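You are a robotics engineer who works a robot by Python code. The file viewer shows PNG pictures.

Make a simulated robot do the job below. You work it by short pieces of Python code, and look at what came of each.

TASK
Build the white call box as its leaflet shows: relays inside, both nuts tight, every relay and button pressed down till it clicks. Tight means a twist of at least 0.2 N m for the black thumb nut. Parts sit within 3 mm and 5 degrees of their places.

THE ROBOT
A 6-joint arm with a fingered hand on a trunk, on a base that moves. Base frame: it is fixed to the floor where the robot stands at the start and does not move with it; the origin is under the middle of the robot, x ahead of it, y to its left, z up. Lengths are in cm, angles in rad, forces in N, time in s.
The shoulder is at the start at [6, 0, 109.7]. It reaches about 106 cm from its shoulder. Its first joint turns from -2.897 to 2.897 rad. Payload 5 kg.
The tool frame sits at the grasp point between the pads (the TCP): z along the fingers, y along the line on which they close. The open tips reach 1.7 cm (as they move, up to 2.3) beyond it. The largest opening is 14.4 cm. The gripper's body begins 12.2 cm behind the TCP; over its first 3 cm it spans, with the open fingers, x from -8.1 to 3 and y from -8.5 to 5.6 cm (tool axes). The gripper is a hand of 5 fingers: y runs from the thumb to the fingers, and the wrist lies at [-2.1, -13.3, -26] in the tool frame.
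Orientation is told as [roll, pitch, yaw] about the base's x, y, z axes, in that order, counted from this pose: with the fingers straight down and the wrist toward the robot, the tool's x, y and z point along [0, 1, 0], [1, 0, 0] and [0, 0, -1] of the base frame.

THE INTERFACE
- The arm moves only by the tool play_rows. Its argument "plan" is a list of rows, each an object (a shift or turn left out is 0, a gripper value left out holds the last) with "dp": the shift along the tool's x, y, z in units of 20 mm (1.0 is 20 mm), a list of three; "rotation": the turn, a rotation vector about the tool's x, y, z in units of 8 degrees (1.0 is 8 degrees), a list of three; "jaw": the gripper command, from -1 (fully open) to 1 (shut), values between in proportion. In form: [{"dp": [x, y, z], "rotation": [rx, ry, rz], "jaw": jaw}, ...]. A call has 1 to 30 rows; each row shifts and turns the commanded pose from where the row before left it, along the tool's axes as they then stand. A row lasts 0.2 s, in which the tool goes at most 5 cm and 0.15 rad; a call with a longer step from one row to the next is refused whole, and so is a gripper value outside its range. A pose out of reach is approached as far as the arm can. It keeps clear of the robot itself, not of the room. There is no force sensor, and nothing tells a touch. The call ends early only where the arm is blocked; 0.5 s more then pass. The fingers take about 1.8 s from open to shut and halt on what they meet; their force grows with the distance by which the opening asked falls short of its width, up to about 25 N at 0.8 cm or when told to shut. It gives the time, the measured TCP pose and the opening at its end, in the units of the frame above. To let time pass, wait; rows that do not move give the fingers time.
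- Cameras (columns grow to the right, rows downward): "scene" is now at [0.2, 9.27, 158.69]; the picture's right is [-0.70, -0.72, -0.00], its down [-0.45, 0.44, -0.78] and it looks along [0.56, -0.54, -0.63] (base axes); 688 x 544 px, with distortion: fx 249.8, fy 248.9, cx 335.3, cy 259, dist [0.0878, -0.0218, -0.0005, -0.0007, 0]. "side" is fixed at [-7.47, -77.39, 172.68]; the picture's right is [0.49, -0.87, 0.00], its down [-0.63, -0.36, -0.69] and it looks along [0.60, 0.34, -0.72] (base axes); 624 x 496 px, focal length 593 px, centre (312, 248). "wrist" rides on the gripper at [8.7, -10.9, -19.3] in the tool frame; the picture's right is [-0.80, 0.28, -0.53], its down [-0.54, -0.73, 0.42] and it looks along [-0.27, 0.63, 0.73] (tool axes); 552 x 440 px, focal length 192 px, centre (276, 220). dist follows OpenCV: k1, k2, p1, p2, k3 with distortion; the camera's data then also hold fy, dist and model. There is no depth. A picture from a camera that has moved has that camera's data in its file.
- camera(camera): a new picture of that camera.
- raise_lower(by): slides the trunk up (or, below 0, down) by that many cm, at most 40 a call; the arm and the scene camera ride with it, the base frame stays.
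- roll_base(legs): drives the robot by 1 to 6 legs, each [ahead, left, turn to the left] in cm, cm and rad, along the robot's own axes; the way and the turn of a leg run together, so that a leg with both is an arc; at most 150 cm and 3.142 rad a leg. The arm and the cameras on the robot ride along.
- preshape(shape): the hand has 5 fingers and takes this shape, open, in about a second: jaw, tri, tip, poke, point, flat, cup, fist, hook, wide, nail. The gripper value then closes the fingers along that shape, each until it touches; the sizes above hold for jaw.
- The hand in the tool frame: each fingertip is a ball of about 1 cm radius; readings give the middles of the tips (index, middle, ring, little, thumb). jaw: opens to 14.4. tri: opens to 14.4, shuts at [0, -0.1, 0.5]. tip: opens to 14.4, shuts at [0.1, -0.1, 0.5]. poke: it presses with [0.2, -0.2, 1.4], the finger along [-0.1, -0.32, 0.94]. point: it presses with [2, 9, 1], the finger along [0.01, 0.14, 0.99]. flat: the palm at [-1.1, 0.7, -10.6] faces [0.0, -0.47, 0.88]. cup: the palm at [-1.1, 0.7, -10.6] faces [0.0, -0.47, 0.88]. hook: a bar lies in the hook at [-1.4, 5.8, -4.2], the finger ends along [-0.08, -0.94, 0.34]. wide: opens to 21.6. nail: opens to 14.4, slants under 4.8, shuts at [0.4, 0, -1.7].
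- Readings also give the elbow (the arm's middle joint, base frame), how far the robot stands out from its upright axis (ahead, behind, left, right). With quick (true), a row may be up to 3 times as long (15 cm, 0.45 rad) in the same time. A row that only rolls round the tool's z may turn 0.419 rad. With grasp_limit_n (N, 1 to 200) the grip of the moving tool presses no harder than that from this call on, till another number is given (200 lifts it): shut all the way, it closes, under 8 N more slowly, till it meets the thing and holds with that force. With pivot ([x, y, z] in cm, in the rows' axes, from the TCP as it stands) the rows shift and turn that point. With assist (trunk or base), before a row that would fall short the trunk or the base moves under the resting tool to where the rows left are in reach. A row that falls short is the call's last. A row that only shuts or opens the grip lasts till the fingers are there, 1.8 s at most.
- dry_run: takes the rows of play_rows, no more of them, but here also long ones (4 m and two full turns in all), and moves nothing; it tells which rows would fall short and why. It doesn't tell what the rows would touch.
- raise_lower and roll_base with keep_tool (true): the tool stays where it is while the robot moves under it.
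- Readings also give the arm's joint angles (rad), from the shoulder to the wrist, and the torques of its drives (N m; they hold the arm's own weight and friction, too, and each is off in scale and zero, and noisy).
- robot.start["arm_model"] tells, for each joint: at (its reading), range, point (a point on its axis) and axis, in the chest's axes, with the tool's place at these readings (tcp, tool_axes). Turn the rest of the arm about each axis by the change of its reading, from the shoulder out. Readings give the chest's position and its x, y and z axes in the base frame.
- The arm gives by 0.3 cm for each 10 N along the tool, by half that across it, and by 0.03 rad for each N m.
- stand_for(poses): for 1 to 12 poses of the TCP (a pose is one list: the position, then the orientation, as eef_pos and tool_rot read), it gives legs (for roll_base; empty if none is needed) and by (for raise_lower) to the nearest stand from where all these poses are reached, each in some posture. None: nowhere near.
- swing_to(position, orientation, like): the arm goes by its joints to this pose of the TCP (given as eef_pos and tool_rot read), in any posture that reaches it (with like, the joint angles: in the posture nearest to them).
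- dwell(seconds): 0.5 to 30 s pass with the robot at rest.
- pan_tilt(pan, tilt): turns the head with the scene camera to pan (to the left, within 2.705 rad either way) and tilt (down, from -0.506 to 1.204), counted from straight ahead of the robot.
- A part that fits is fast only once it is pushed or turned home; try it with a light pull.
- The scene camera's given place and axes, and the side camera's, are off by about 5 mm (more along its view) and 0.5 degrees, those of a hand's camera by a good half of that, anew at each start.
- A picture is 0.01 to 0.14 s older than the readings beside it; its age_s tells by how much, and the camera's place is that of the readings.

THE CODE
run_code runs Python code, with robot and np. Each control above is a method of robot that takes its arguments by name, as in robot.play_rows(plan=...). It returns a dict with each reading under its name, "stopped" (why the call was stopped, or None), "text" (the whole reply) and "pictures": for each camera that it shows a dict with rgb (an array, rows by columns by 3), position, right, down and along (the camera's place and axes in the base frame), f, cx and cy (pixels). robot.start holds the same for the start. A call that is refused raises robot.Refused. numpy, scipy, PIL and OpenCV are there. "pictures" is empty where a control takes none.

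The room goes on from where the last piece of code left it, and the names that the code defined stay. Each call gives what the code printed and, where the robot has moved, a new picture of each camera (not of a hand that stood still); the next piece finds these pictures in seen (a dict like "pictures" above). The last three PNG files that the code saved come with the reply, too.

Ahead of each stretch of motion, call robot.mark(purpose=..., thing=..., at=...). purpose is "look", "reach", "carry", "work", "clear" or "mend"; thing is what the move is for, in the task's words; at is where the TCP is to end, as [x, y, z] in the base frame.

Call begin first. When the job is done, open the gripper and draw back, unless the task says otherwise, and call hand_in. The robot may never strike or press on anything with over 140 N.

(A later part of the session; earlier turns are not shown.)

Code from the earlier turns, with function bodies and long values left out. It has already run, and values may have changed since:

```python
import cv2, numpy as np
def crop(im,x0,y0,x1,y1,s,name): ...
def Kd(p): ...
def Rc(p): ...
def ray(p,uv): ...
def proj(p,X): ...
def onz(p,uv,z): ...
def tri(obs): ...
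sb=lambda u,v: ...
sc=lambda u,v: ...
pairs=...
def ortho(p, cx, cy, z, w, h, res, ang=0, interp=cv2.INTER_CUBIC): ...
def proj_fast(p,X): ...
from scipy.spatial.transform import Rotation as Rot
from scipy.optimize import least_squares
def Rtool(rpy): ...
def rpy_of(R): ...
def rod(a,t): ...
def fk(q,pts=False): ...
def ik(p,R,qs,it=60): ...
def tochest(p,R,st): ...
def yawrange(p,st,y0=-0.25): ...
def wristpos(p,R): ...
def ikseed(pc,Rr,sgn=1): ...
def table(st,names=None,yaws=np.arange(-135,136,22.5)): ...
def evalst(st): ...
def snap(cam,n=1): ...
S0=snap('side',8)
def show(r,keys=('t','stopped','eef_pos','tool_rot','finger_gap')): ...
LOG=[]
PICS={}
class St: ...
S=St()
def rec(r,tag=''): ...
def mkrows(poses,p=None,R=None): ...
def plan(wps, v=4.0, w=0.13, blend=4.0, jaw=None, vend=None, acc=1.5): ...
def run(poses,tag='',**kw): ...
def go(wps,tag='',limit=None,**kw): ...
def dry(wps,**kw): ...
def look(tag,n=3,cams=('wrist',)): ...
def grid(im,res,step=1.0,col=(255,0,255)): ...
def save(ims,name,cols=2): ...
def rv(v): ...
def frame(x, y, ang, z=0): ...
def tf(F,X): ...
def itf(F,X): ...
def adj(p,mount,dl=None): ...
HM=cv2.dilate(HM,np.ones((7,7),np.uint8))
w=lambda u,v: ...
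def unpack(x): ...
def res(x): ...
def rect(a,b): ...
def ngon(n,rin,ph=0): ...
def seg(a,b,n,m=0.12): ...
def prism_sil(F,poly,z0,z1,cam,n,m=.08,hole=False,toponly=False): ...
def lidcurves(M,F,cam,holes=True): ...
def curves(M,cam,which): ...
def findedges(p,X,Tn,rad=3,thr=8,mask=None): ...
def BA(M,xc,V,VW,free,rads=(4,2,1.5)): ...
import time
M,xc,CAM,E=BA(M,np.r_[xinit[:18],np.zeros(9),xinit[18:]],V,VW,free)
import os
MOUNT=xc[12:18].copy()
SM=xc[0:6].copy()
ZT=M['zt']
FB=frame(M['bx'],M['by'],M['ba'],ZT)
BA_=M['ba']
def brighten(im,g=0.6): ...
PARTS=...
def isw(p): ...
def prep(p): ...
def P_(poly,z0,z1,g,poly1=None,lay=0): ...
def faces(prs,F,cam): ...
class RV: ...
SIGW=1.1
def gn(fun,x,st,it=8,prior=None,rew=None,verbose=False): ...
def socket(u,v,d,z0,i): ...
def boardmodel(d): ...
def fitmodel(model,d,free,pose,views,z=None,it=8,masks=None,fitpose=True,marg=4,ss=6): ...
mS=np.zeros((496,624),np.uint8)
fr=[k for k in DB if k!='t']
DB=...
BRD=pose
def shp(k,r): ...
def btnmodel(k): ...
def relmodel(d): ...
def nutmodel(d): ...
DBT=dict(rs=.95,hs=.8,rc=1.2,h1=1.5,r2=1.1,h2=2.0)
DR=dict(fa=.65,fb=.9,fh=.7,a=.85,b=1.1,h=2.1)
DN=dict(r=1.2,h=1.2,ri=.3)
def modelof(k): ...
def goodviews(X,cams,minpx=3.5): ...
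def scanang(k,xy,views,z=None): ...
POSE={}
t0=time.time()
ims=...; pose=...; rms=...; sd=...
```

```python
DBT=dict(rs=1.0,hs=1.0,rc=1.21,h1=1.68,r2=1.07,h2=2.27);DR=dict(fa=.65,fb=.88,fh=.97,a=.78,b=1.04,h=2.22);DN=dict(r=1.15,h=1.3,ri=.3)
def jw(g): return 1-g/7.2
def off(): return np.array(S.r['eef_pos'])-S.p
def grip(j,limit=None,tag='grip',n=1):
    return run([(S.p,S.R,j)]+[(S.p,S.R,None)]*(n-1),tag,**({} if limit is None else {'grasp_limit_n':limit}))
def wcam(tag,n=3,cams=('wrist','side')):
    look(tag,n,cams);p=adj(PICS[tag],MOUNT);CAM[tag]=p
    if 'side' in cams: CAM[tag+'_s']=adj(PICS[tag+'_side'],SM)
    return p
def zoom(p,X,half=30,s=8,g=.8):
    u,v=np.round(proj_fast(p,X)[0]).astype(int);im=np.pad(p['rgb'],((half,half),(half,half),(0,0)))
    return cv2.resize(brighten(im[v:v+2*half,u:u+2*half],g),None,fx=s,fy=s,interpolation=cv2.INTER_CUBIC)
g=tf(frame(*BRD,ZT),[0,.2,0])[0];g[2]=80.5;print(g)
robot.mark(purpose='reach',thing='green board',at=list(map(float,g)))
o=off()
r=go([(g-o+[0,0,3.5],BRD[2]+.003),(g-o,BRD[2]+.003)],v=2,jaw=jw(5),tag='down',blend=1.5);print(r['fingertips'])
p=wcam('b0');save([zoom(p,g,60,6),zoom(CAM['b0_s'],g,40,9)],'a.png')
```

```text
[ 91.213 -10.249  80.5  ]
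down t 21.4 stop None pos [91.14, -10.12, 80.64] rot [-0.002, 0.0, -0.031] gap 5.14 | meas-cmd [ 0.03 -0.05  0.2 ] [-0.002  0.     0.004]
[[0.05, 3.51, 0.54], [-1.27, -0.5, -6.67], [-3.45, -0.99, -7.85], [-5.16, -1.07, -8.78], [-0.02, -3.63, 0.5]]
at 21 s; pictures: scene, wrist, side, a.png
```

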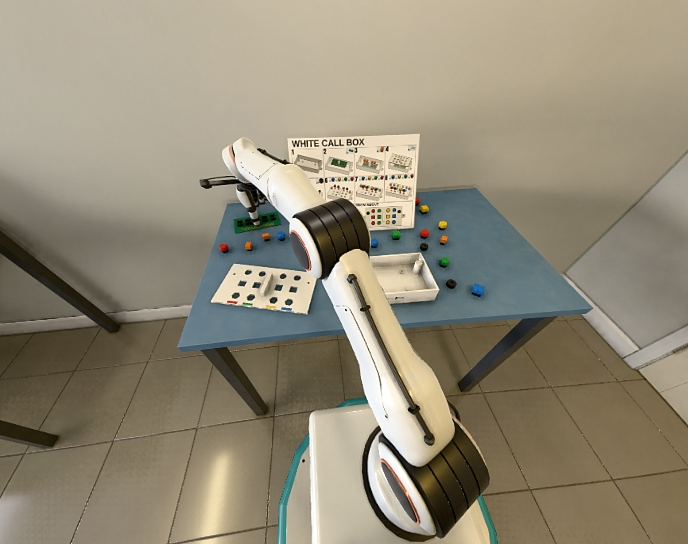

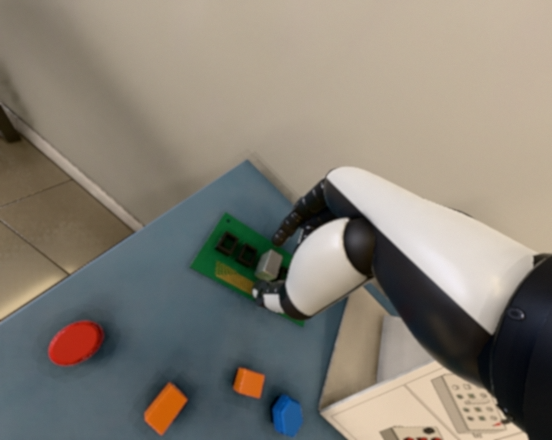

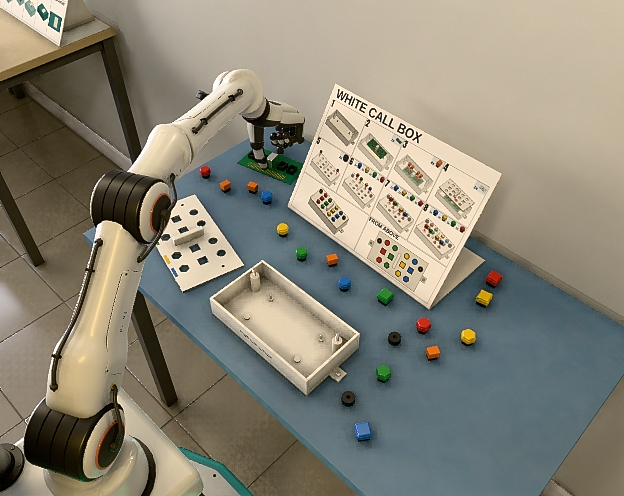

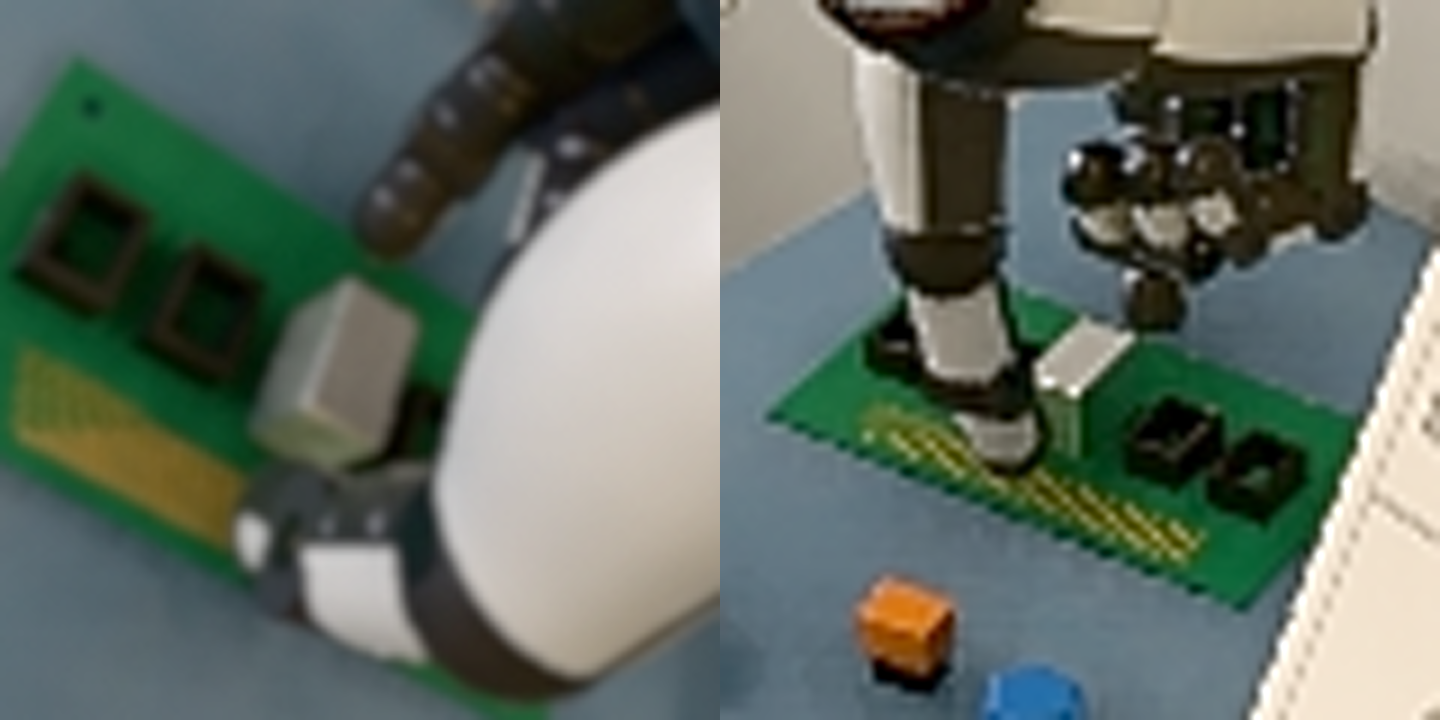

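```python
def zo(p,X,half,s,balls=(),prs=None,F=None,g=.8):
    im=zoom(p,X,half,s,g);c=np.round(proj_fast(p,X)[0])-half
    tr=lambda Y:((proj_fast(p,Y)-c+.5)*s-.5)
    for B,r_ in balls:
        dep=(B-p['position'])@Rc(p)[2];cv2.circle(im,tuple(tr(B)[0].round().astype(int).tolist()),int(r_*p['f']/dep*s),(255,255,0),1)
    if prs:
        for k,Y in faces(prs,F,p['position']): cv2.polylines(im,[tr(tf(F,Y)).round().astype(np.int32)],True,(255,0,255),1)
    return im
def tipsW(p): return p['meas'][0]+p['tips'][[0,4]]@p['meas'][1].T
B=[(b,1.) for b in tipsW(p)]
save([zo(CAM['b0'],g,45,8,B,boardmodel(DB),frame(*BRD,ZT)),zo(CAM['b0_s'],g,30,12,B,boardmodel(DB)[-1:],frame(*BRD,ZT))],'a.png')
```

```text
at 21 s; pictures: a.png
```

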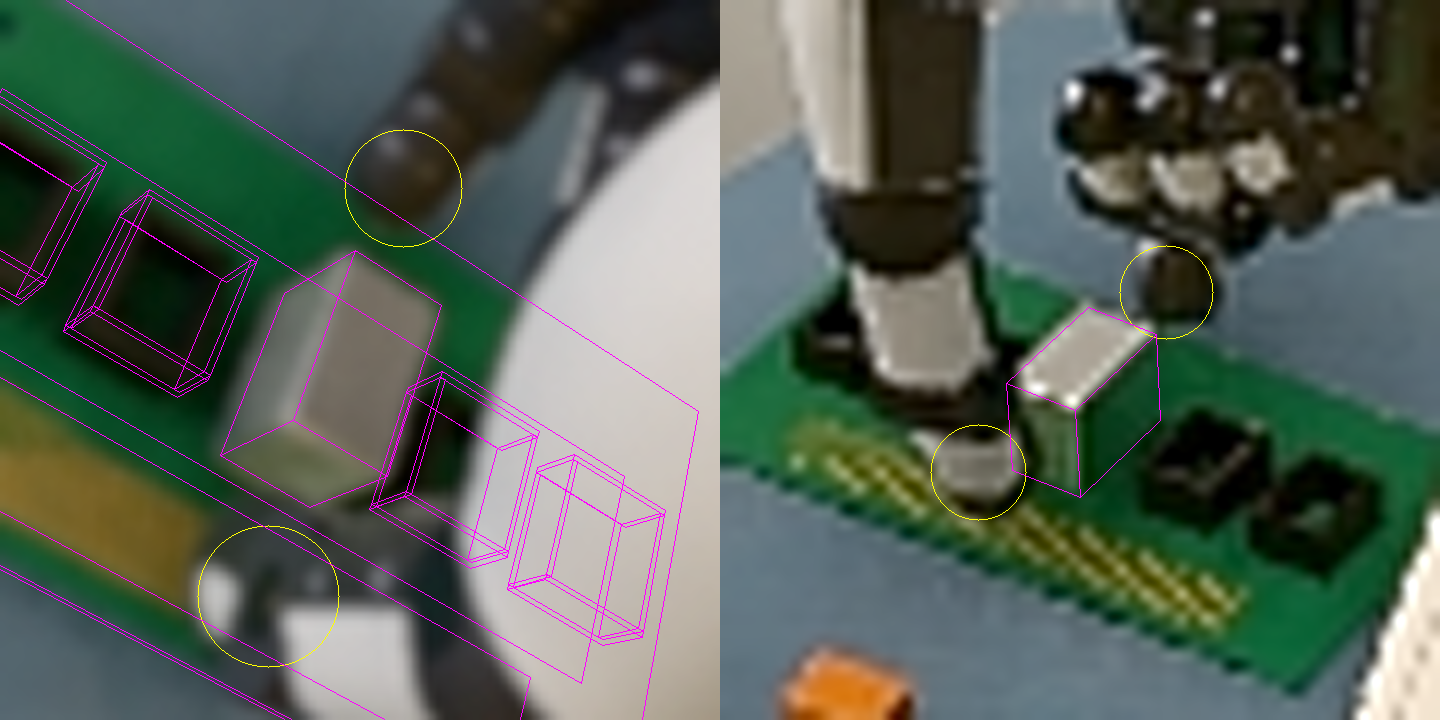

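```python
run([(S.p+[0.05,-0.1,-0.25],S.R,jw(4.2)),(S.p+[0.05,-0.1,-0.25],S.R,1)],'close',grasp_limit_n=18);print(S.r['fingertips'])
p=wcam('b1')
robot.mark(purpose='carry',thing='green board',at=[48.98,-39.2,86])
r=go([(S.p+[0,0,5],None)],v=1.5,tag='lift');print(r['fingertips'])
p2=wcam('b2')
save([zoom(p,p['meas'][0],70,5),zoom(p2,p2['meas'][0],70,5)],'a.png')
```

```text
close t 23.7 stop None pos [91.35, -10.17, 80.44] rot [-0.002, 0.0, -0.031] gap 2.53 | meas-cmd [ 0.19 -0.    0.25] [-0.002  0.     0.004]
[[0.04, 1.92, 0.56], [-1.21, -0.49, -7.58], [-3.52, -1.0, -8.51], [-5.04, -1.0, -9.37], [0.0, -2.62, 0.49]]
lift t 25.3 stop None pos [91.2, -10.29, 85.38] rot [-0.002, 0.0, -0.031] gap 2.52 | meas-cmd [ 0.04 -0.12  0.19] [-0.002  0.     0.004]
[[0.04, 1.92, 0.56], [-1.22, -0.31, -8.44], [-3.47, -0.63, -9.19], [-5.18, -0.82, -10.01], [0.0, -2.62, 0.49]]
at 25 s; pictures: scene, wrist, side, a.png
```

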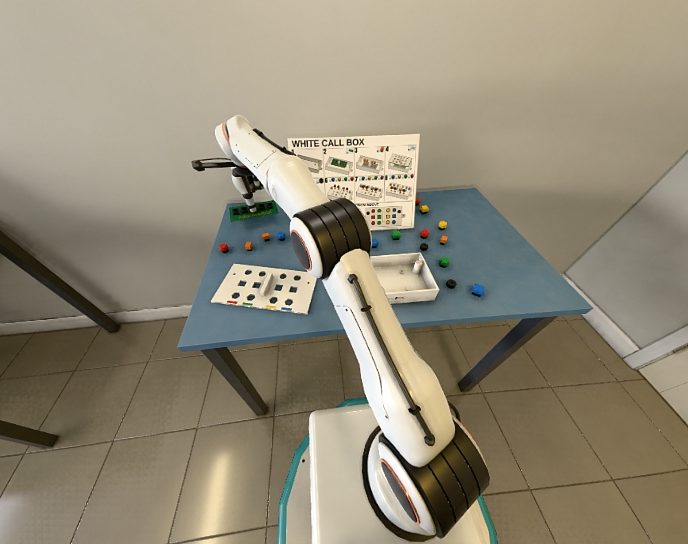

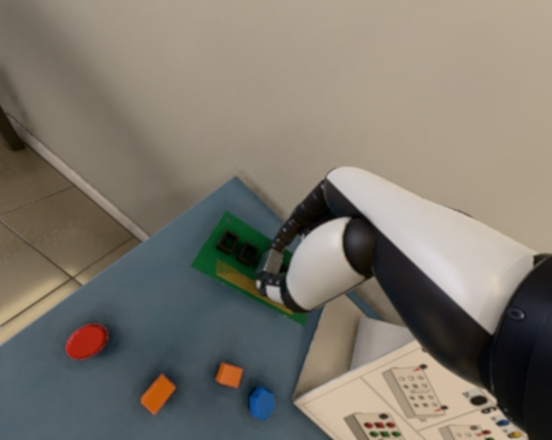

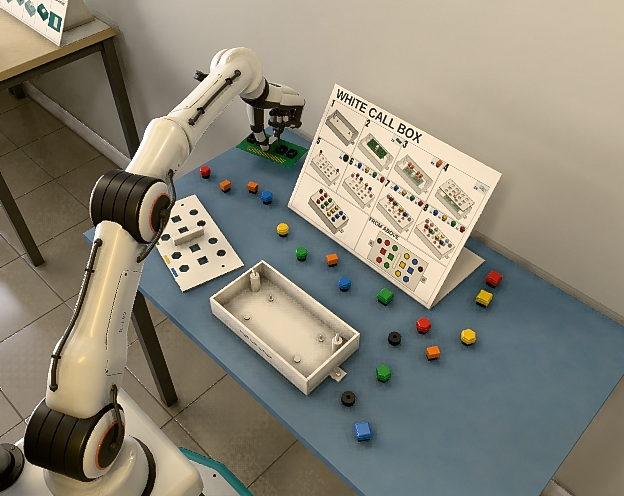

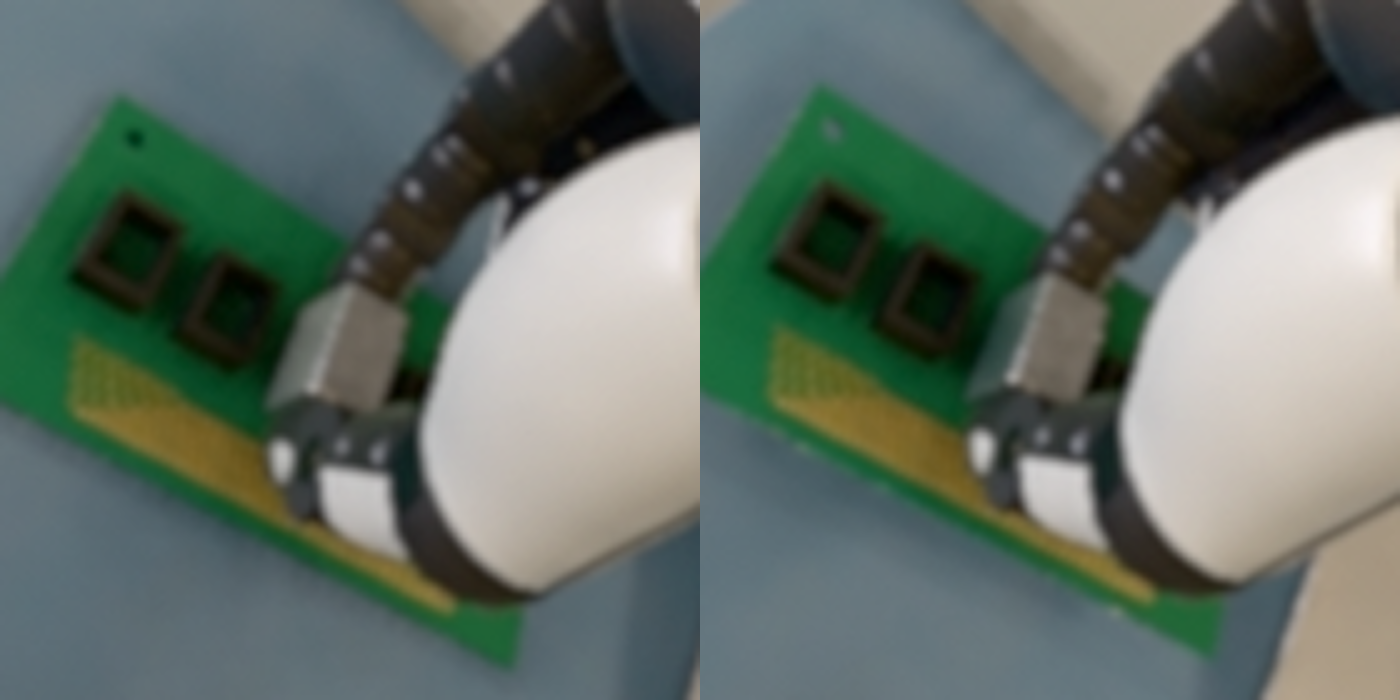

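```python
g=tf(FB,[0,.5,0])[0];g[2]=84.2
r=go([((73,-11.5,87.6),-0.08),((g[0]+1,g[1]+1,88),BA_),(g,BA_)],v=3.5,tag='carry',blend=5);print(r['fingertips'])
p=wcam('b3');crop(p['rgb'],120,130,420,400,4,'a.png');save([zoom(CAM['b3_s'],g,80,6)],'b.png',1)
```

```text
carry t 30.2 stop None pos [49.58, -39.29, 84.34] rot [0.0, 0.0, -0.258] gap 2.5 | meas-cmd [0.12 0.04 0.14] [ 0.  0. -0.]
[[0.04, 1.92, 0.56], [-1.22, -0.31, -8.44], [-3.47, -0.63, -9.19], [-5.18, -0.82, -10.01], [0.0, -2.62, 0.49]]
at 30 s; pictures: scene, wrist, side, a.png, b.png
```

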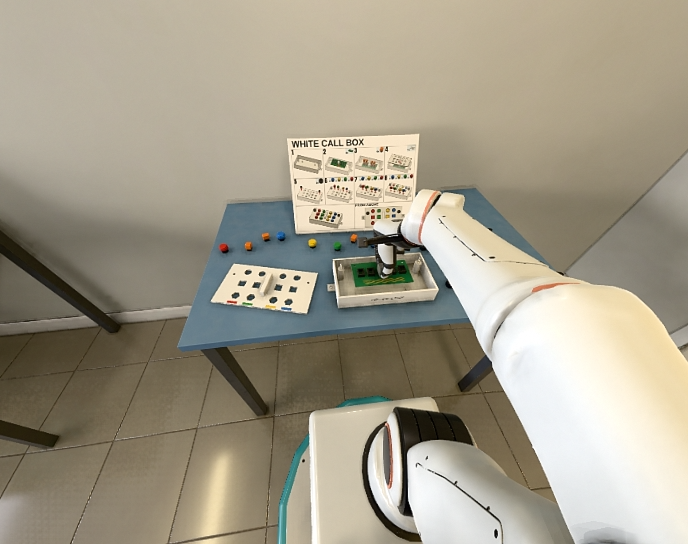

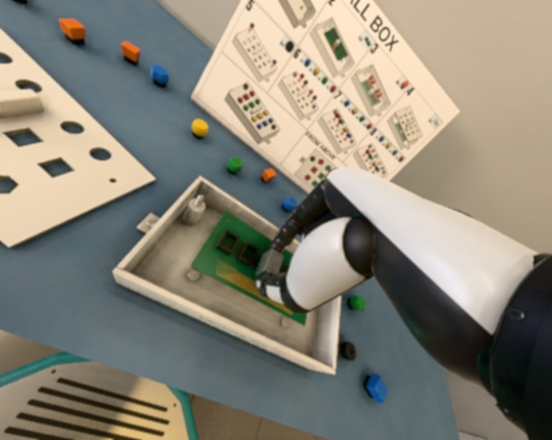

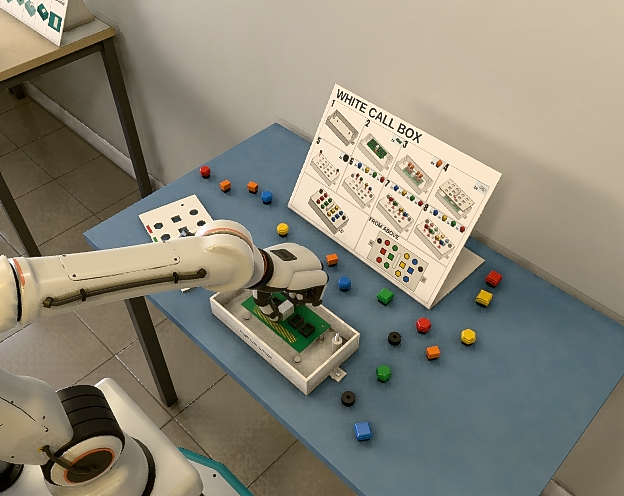

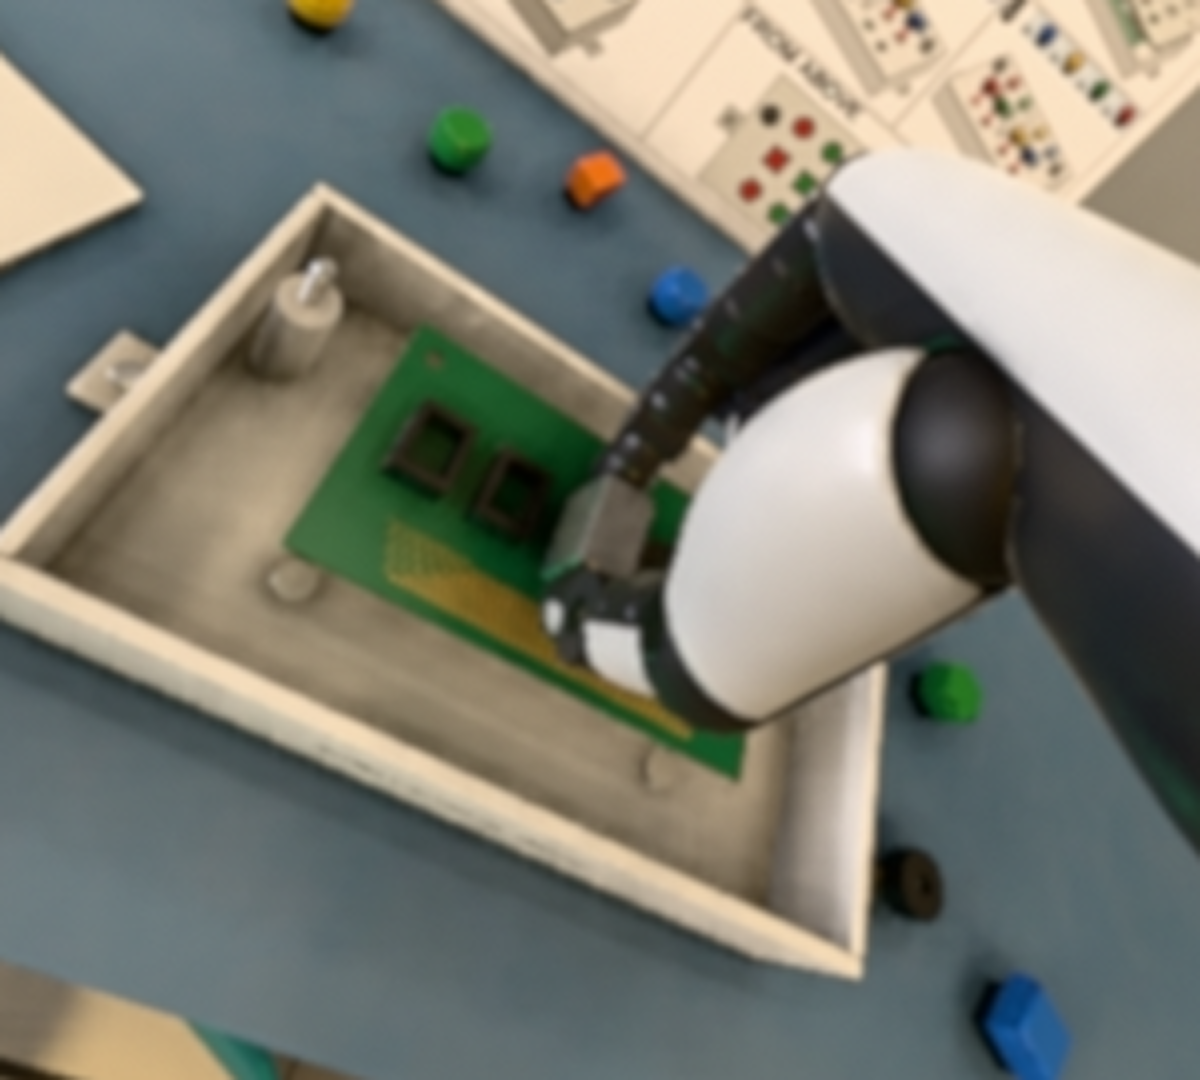

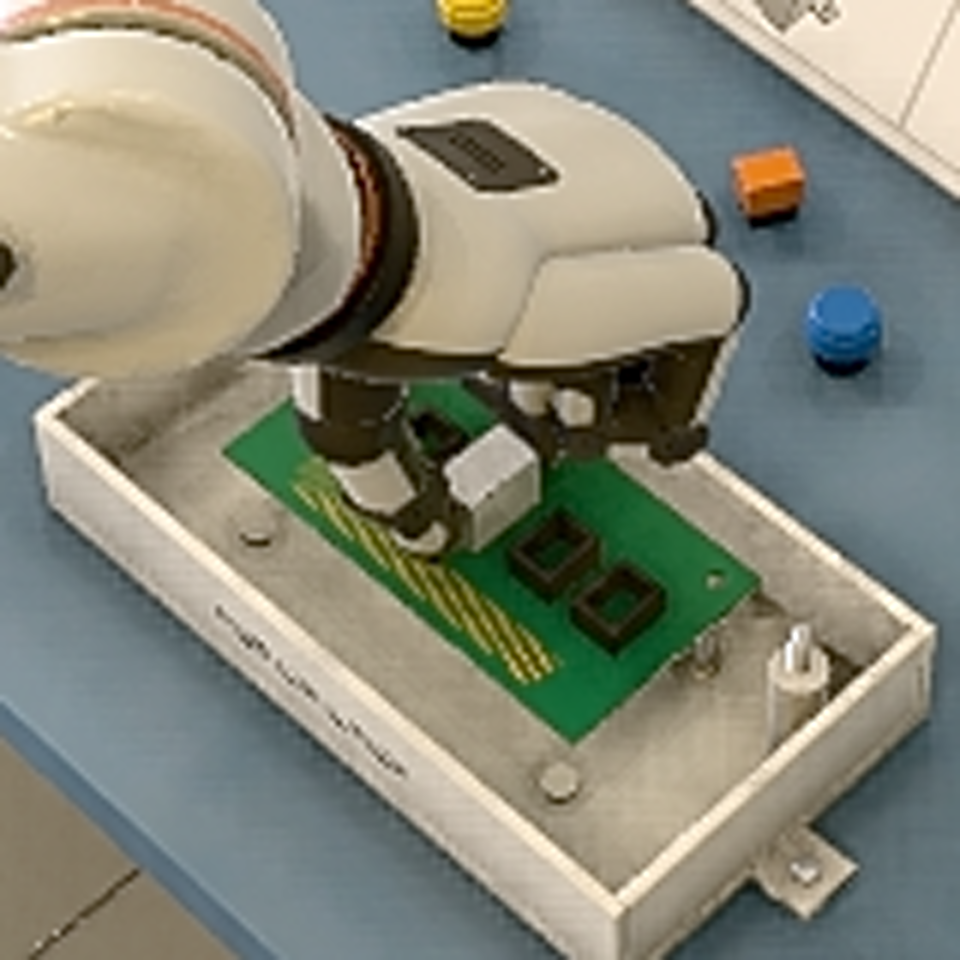

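```python
HAND2=np.array([(268,250),(275,232),(295,198),(322,172),(335,160),(365,162),(552,232),(552,440),(470,440),(400,370),(366,292),(330,305),(305,316),(262,302),(252,284),(256,270)],np.int32)
HM2=np.zeros((440,552),np.uint8);cv2.fillPoly(HM2,[HAND2],1);HM2=cv2.dilate(HM2,np.ones((5,5),np.uint8))
def dcam(p,d):
    q=dict(p);c=p['meas'][0];D=rv(d[3:6]);q['position']=c+D@(p['position']-c)+d[:3];q['right'],q['down'],q['along']=Rc(p)@D.T;return q
def localize(p,which='tlbf',extra=None,verbose=True,sp=.12,sr=.004):
    x=np.r_[np.zeros(6),.6];X,Tn=curves(M,p['position'],which)
    if extra is not None: X=np.vstack([X,extra[0]]);Tn=np.vstack([Tn,extra[1]])
    for rad in(3,1.6,1.3):
        e=findedges(dcam(p,x),X,Tn,rad,mask=p.get('mask',HM));k=e['ok']
        def f(x,raw=False):
            z=(((proj_fast(dcam(p,x),X[k])-e['e'][k])*e['n'][k]).sum(1)-x[6]*e['sg'][k])
            if raw: return z
            z=z/.2;return np.r_[np.sign(z)*np.sqrt(np.log1p(z*z))*.6,x[:3]/sp,x[3:6]/sr,(x[6]-.6)/.1]
        x=least_squares(f,x,x_scale=[.1]*3+[.003]*3+[.1],max_nfev=15).x
    if verbose: print('loc',k.sum(),'med %.2f'%np.median(np.abs(f(x,True))),x[:3].round(2),x[3:6].round(4),round(x[6],2))
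    q=dcam(p,x);q['tcp']=(p['meas'][0]+x[:3],rv(x[3:6])@p['meas'][1]);q['d']=x;return q
def linview(p):
    q=dict(p);q['rgb']=prep(p)*500;return q
def F6(F,x): return (F[0]@rv(x[3:6]),F[1]+F[0]@x[:3])
def fitedges(cv_,F,views,rads=(5,2.5,1.5),sp=1.,sr=.05,thr=2.5):
    x=np.zeros(6);vs=[linview(p) for p in views]
    for rad in rads:
        Es=[]
        for p in vs:
            Fc=F6(F,x);X,Tn=cv_(Fc,p['position']);e=findedges(p,X,Tn,rad,thr=thr,mask=p.get('mask'));Es.append((itf(Fc,X)[e['ok']],e['e'][e['ok']],e['n'][e['ok']]))
        def f(x,raw=False):
            z=[((proj_fast(p,tf(F6(F,x),L))-e)*n).sum(1) for p,(L,e,n) in zip(vs,Es)]
            if raw: return z
            z=np.concatenate(z)/.25;return np.r_[np.sign(z)*np.sqrt(np.log1p(z*z))*.7,x[:3]/sp,x[3:]/sr]
        s=least_squares(f,x,x_scale=[.1]*3+[.01]*3,max_nfev=20);x=s.x
    print('fit',[(len(z),round(float(np.median(np.abs(z))),2)) for z in f(x,True)],'sd',np.sqrt(np.diag(np.linalg.inv(s.jac.T@s.jac))))
    return F6(F,x)
def rel(F,G=None):
    G=G or FB;return itf(G,F[1])[0],Rot.from_matrix(G[0].T@F[0]).as_rotvec()
def brdcv(F,cam): return prism_sil(F,rect(8.0,4.3),0,.16,cam,[40,24,40,24],.04)
p=CAM['b3'];p['mask']=HM2;p=localize(p);CAM['b3']=p
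ps=CAM['b3_s'];m=np.zeros((496,624),np.uint8);cv2.fillPoly(m,[np.int32([(0,200),(330,230),(330,305),(300,312),(255,295),(0,330)])],1);ps['mask']=m
Fh=frame(*(p['tcp'][0][:2]-.5*FB[0][:2,1]),BA_,p['tcp'][0][2]-2.15)
for vs in ([p],[ps],[p,ps]):
    Fb=fitedges(brdcv,Fh,vs);print(rel(Fb))
bm=boardmodel(DB);hole=[P_(ngon(12,.25)+[u,3.3],.16,.16,'h') for u in(-7,7)]
save([zo(p,Fb[1],70,5,(),bm[:1]+bm[-1:]+hole,Fb),zo(ps,Fb[1],50,7,(),bm[:1]+bm[-1:]+hole,Fb)],'a.png')
```

```text
loc 272 med 0.11 [0.06 0.07 0.02] [ 0.002 -0.002  0.   ] 0.57
fit [(79, 0.07)] sd [0.011 0.032 0.062 0.009 0.011 0.003]
(array([-0.075,  0.839,  3.697]), array([-0.022, -0.004, -0.   ]))
fit [(83, 0.06)] sd [0.174 0.151 0.298 0.009 0.009 0.005]
(array([-0.457,  1.127,  3.138]), array([-0.005,  0.024,  0.011]))
fit [(79, 0.08), (84, 0.07)] sd [0.009 0.013 0.026 0.003 0.004 0.002]
(array([-0.083,  0.817,  3.74 ]), array([-0.025,  0.003,  0.002]))
at 30 s; pictures: a.png
```

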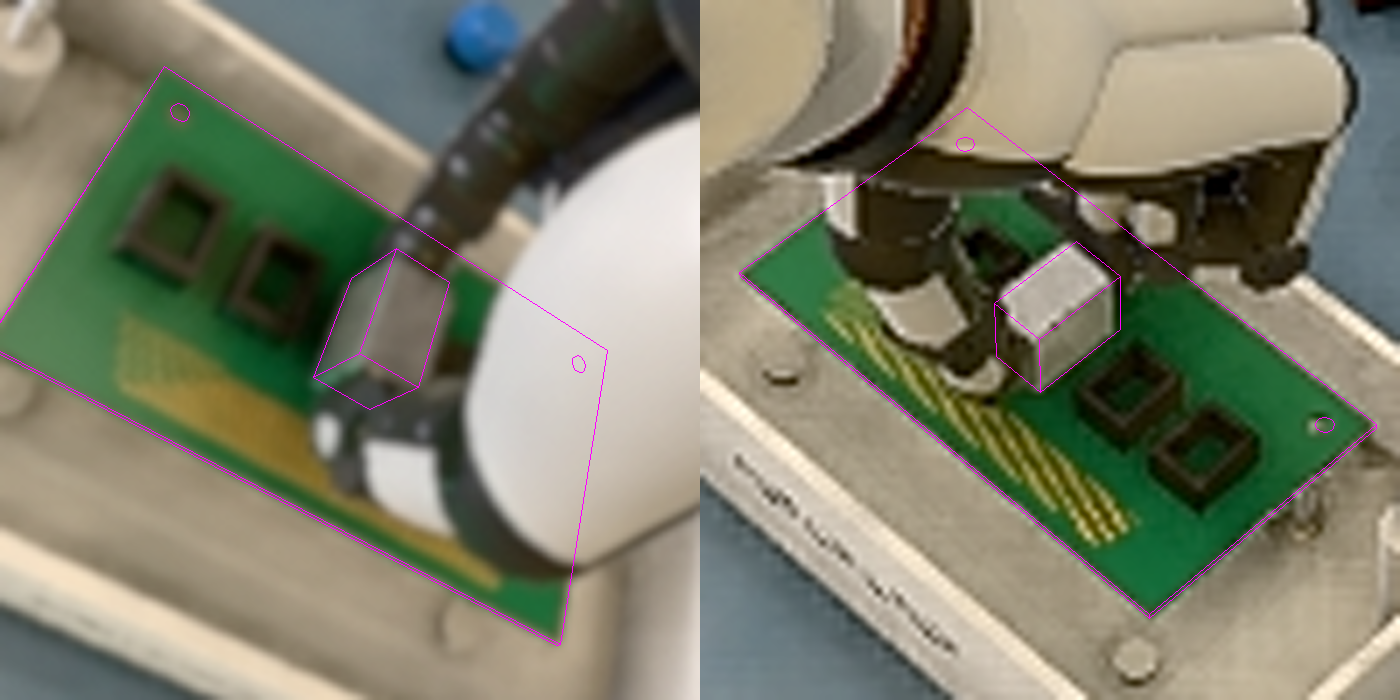

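```python
def tipsW(p):
    t,R=p.get('tcp',p['meas']);return t+p['tips'][[0,4]]@R.T
B=[(b,.8) for b in tipsW(p)]
Ft=(p['tcp'][1],p['tcp'][0]);print('block in tool',itf(Ft,tf(Fb,[[0,.2,2.46],[0,1.7,2.46],[0,-1.3,2.46]])))
save([zo(p,p['tcp'][0],30,12,B,bm[-1:],Fb),zo(ps,p['tcp'][0],24,15,B,bm[-1:],Fb)],'a.png')
pin=[P_(ngon(12,.7)+[u,v],.4,.9,'h') for u in(-7,7) for v in(3.3,-3.3)]+[P_(ngon(8,.2)+[u,3.3],.9,1.7,'h',lay=1) for u in(-7,7)]
ims=[]
for c in (CAM['S0'],ps,CAM['w1'],CAM['w2']):
    for u,v in((-7,3.3),(7,3.3),(-7,-3.3),(7,-3.3)): ims.append(zo(c,tf(FB,[u,v,1]),10,14,(),pin,FB,g=1.5))
save(ims,'b.png',4)
```

```text
block in tool [[-0.078  0.432 -0.061]
 [-0.074  1.931 -0.022]
 [-0.081 -1.068 -0.101]]
at 30 s; pictures: a.png, b.png
```

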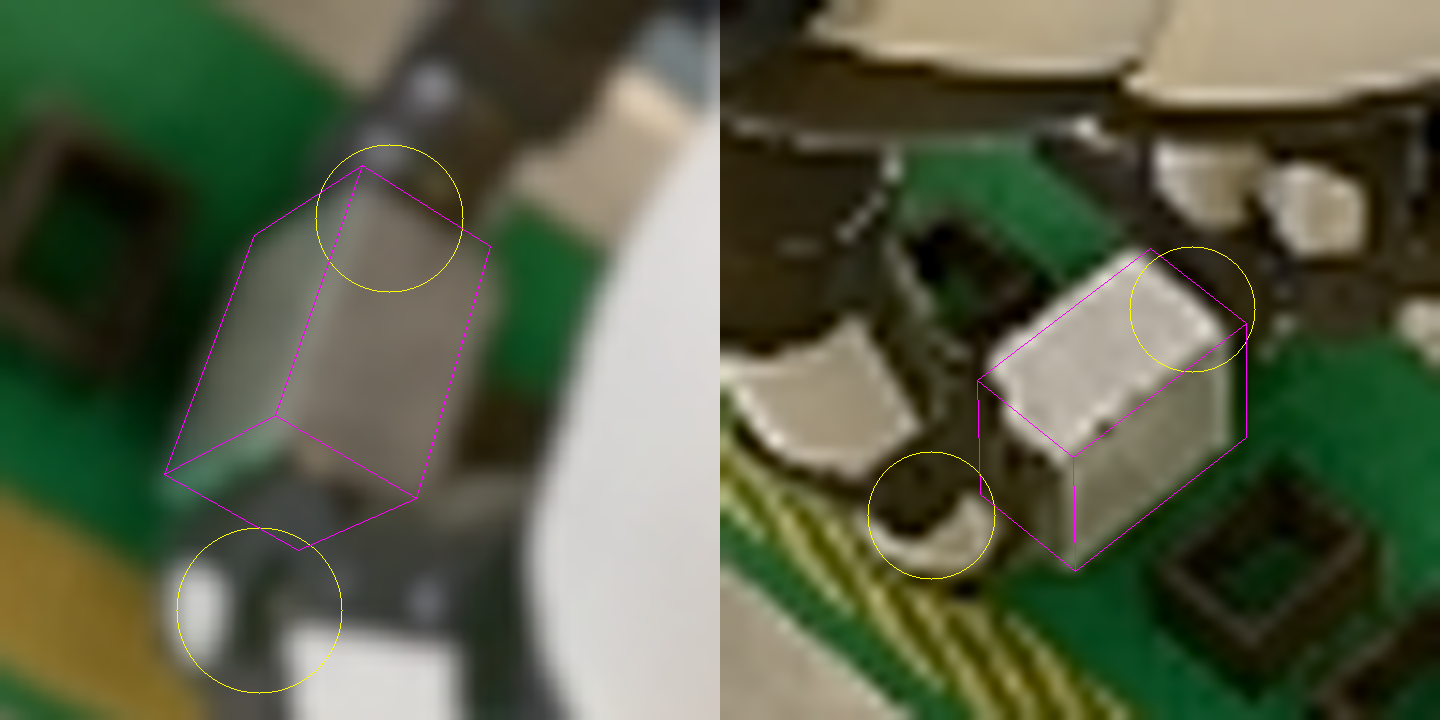

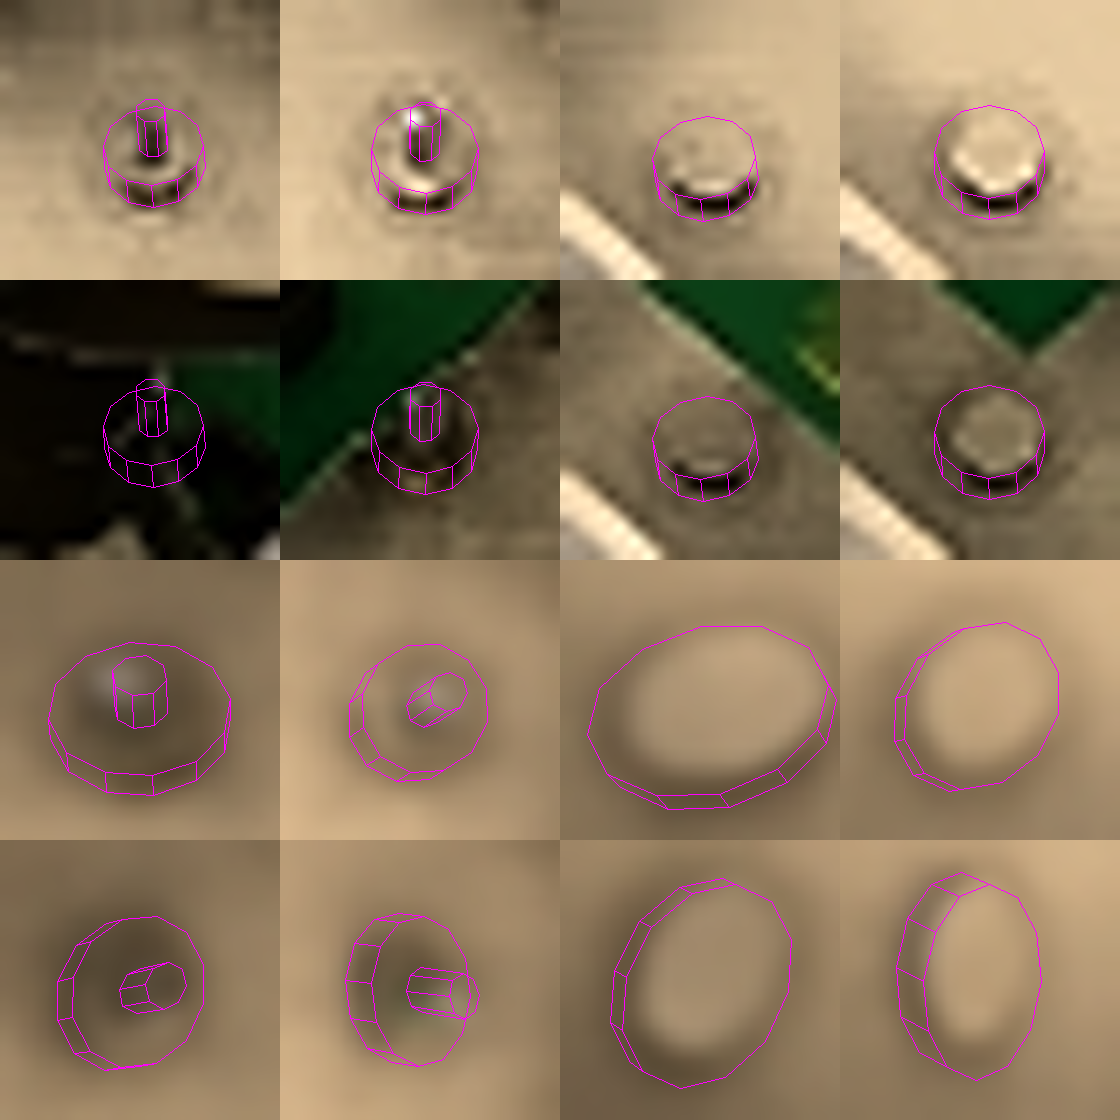

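```python
def corr(Fnow,Fwant,p,rot=True):
    # commanded pose that takes the held part from Fnow to Fwant
    D=Fwant[0]@Fnow[0].T
    if rot=='yaw': D=rv([0,0,Rot.from_matrix(D).as_rotvec()[2]])
    elif not rot: D=np.eye(3)
    t=p['tcp'][0];tn=Fwant[1]+D@(t-Fnow[1]);return S.p+(tn-t),D@S.R
def inbox(u,v,w,a=0): return (FB[0]@rv([0,0,a]),tf(FB,[u,v,w])[0])
pn,Rn=corr(Fb,inbox(0,0,2.25),p)
r=go([(pn,Rn)],v=.8,tag='align')
def measure_board(tag,guess):
    p=wcam(tag);p['mask']=HM2;p=localize(p);CAM[tag]=p;ps=CAM[tag+'_s'];ps['mask']=m
    Fb=fitedges(brdcv,guess,[p,ps]);print(rel(Fb))
    save([zo(p,Fb[1],70,5,(),bm[:1]+hole,Fb),zo(ps,Fb[1],50,7,(),bm[:1]+hole,Fb)],'a.png');return p,Fb
p,Fb=measure_board('b4',inbox(0,0,2.25))
```

```text
align t 31.0 stop None pos [49.0, -39.34, 83.43] rot [-0.003, -0.018, -0.258] gap 2.56 | meas-cmd [ 0.41 -0.16  0.73] [0.002 0.007 0.002]
loc 268 med 0.10 [ 0.13  0.12 -0.01] [-0.    -0.002  0.001] 0.6
fit [(78, 0.22), (48, 0.49)] sd [0.01  0.017 0.035 0.007 0.006 0.003]
(array([ 0.138, -0.148,  3.058]), array([0.125, 0.021, 0.027]))
at 31 s; pictures: scene, wrist, side, a.png
```

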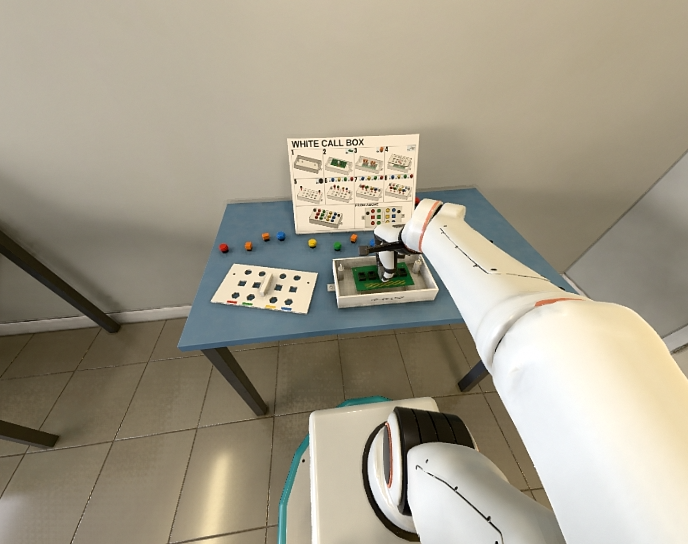

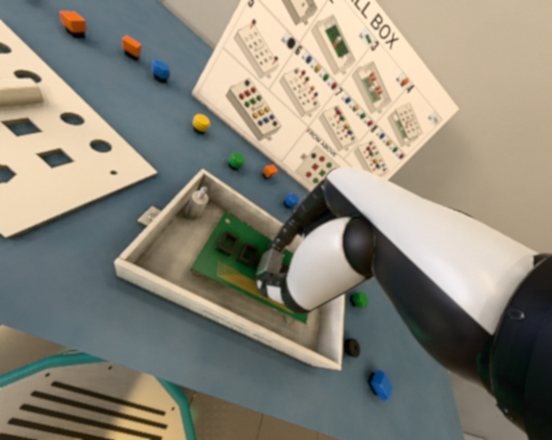

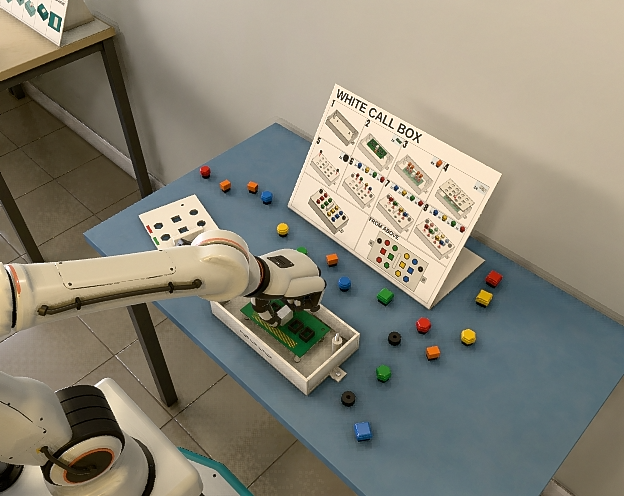

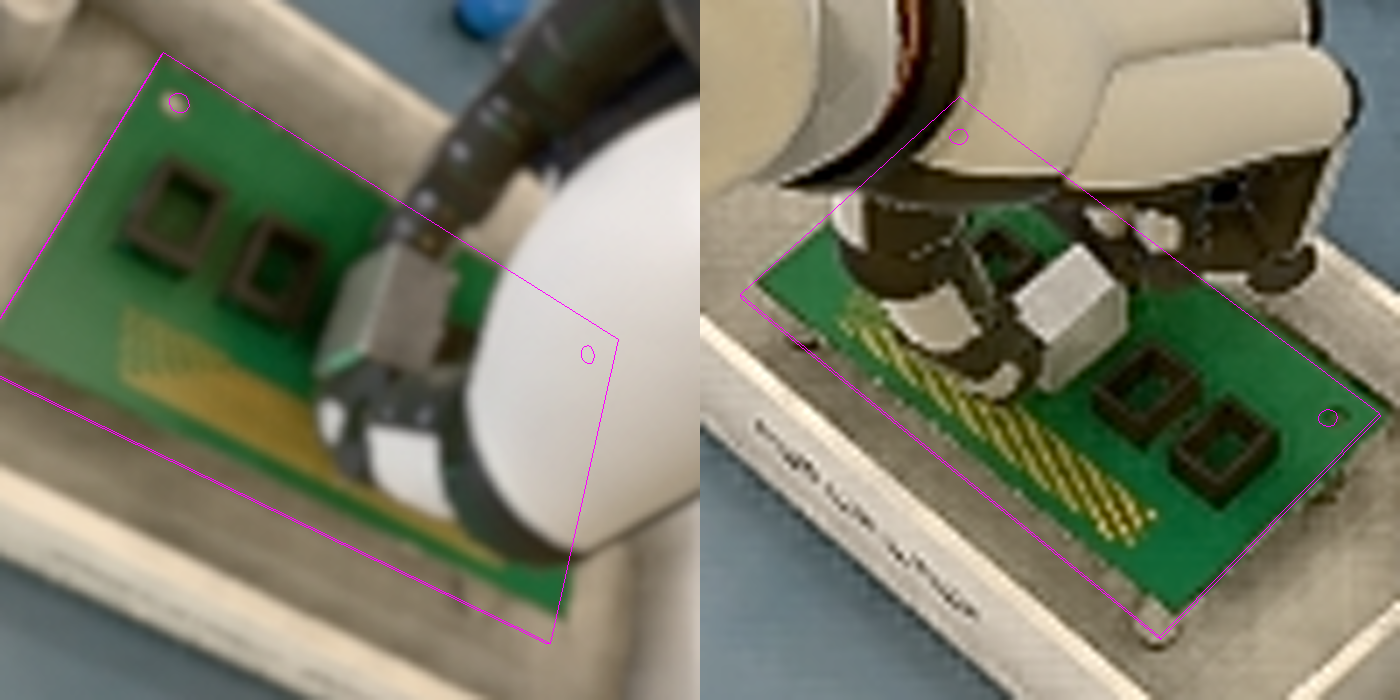

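```python
print(S.r['text']);r=robot.camera(camera='wrist');print(r['text'])
print(LOG[-2]['r']['text'])
pc,Rr=tochest(S.p,S.R,(5.0,-24.1,-0.25,87.75));print(ik(pc,Rr,S.r['joint angles']))
```

```text
t: 31.0
eef_pos: [49.0, -39.34, 83.43]
tool_rot: [-0.003, -0.018, -0.258]
finger_gap: 2.56
shape: tip
fingertips: [[0.1, 2.01, 0.51], [-1.22, -0.31, -8.44], [-3.49, -0.57, -9.31], [-5.18, -0.82, -10.01], [-0.03, -2.45, 0.44]]
joint angles: [0.218, -0.461, 0.0, 2.421, 0.084, 0.628, -0.539]
joint torques: [0.31, -11.94, -0.87, -10.12, 0.51, -1.37, -0.49]
elbow: [-0.15, -19.98, 121.24]
out of reach, approached as far as the arm can: row 3 (row 3: the arm would meet the robot's body; short by 0.5 cm and 0.0 rad)
joints allow a turn about the tool's z of: [0.0, 0.0]
trunk travel left (down, up): [-28.6, 30.4]
robot x, y, heading: [5.21, -23.68, -0.25]
stands out: [52.3, 31.9, 31.9, 31.9]
chest position: [5.09, -24.05, 87.78]
chest axes: [[0.9691, -0.2469, 0.0], [0.2469, 0.9691, -0.0003], [0.0001, 0.0003, 1.0]]
head pan, tilt: [-0.12, 0.799]
taken
t: 30.2
eef_pos: [49.58, -39.29, 84.34]
tool_rot: [0.0, 0.0, -0.258]
finger_gap: 2.5
shape: tip
fingertips: [[0.04, 1.92, 0.56], [-1.22, -0.31, -8.44], [-3.47, -0.63, -9.19], [-5.18, -0.82, -10.01], [0.0, -2.62, 0.49]]
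joint angles: [0.208, -0.44, 0.0, 2.377, 0.044, 0.674, -0.515]
joint torques: [-0.08, -11.64, -0.21, -10.72, 0.29, -1.5, -0.44]
elbow: [0.49, -20.43, 121.33]
joints allow a turn about the tool's z of: [0.0, 0.0]
trunk travel left (down, up): [-28.6, 30.4]
robot x, y, heading: [5.21, -23.68, -0.25]
stands out: [53.1, 31.9, 31.9, 31.9]
chest position: [5.1, -24.05, 87.78]
chest axes: [[0.969, -0.2469, -0.0002], [0.2469, 0.969, -0.0004], [0.0002, 0.0003, 1.0]]
head pan, tilt: [-0.12, 0.799]
(array([ 0.223, -0.476,  0.   ,  2.453,  0.11 ,  0.601, -0.553]), True)
at 31 s; pictures: none, as the robot has not moved
```

```python
def resync(r,o=(0.1,0,0.15)):
    S.p=np.array(r['eef_pos'])-o;S.R=Rtool(r['tool_rot']);S.r=r
_run=run
def run(poses,tag='',**kw):
    r=_run(poses,tag,**kw)
    for l in r['text'].split('\n'):
        if 'out of reach' in l or 'short' in l or 'blocked' in l: print('!!!',l);S.bad=True
    return r
r=robot.roll_base(legs=[[-9,0,0]],keep_tool=True);print(r['text']);resync(r)
def drypose(p,yaw):
    R=Rtool([0,0,yaw]);return robot.dry_run(plan=mkrows([(np.array(p,float),R,None)]))['text'].split('\nfingertips')[0]
for nm,pp,y in [('board',tf(FB,[0,0,3])[0],BA_),('sockL',tf(FB,[-5.8,0,3.4])[0],BA_),('hexL',tf(FB,[-7.5,-4.3,6])[0],BA_+.52),('hexL2',tf(FB,[-7.5,-4.3,6])[0],BA_),('redR',(79.3,1.7,80.5),0),('rel2',(80,-11.7,80.5),-1.55),('rel2b',(80,-11.7,80.5),1.59),('rel2c',(80,-11.7,80.5),0.02)]: print(nm,drypose(pp,y))
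```

```text
t: 33.6
eef_pos: [49.05, -39.26, 83.47]
tool_rot: [-0.003, -0.016, -0.258]
finger_gap: 2.6
shape: tip
fingertips: [[0.1, 2.01, 0.51], [-1.22, -0.31, -8.44], [-3.49, -0.57, -9.31], [-5.18, -0.82, -10.01], [0.01, -2.48, 0.32]]
joint angles: [0.162, -0.185, 0.0, 2.196, 0.056, 0.559, -0.442]
joint torques: [-0.4, -18.92, -0.98, -10.44, 0.19, -1.45, -0.41]
elbow: [-0.54, -22.2, 123.31]
trunk travel left (down, up): [-28.7, 30.3]
robot x, y, heading: [-3.75, -21.88, -0.253]
stands out: [61.4, 31.9, 31.9, 31.9]
chest position: [-3.75, -21.86, 87.67]
chest axes: [[0.969, -0.2469, -0.0005], [0.2469, 0.969, -0.0003], [0.0006, 0.0001, 1.0]]
head pan, tilt: [-0.12, 0.799]
board every row is in reach
sockL every row is in reach
hexL every row is in reach
hexL2 every row is in reach
redR every row is in reach
rel2 would fall short: row 1 (row 1: the arm is stretched; short by 3.9 cm and 0.122 rad; no clear posture reaches the last pose from here; it does with the base 10.0 cm ahead and 0.0 to the left and the trunk moved by 15.0; it does with the tool turned by [0.384, -0.367, 0.0] rad about the base axes; with assist the robot looks for a place from which the rows are in reach)
rel2b would fall short: row 1 (row 1: the arm is stretched; short by 4.6 cm and 0.192 rad; no clear posture reaches the last pose from here; it does with the base 10.0 cm ahead and 0.0 to the left and the trunk moved by 15.0; it does with the tool turned by [0.017, -0.524, 0.0] rad about the base axes; with assist the robot looks for a place from which the rows are in reach)
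rel2c every row is in reach
at 34 s; pictures: scene, wrist, side
```

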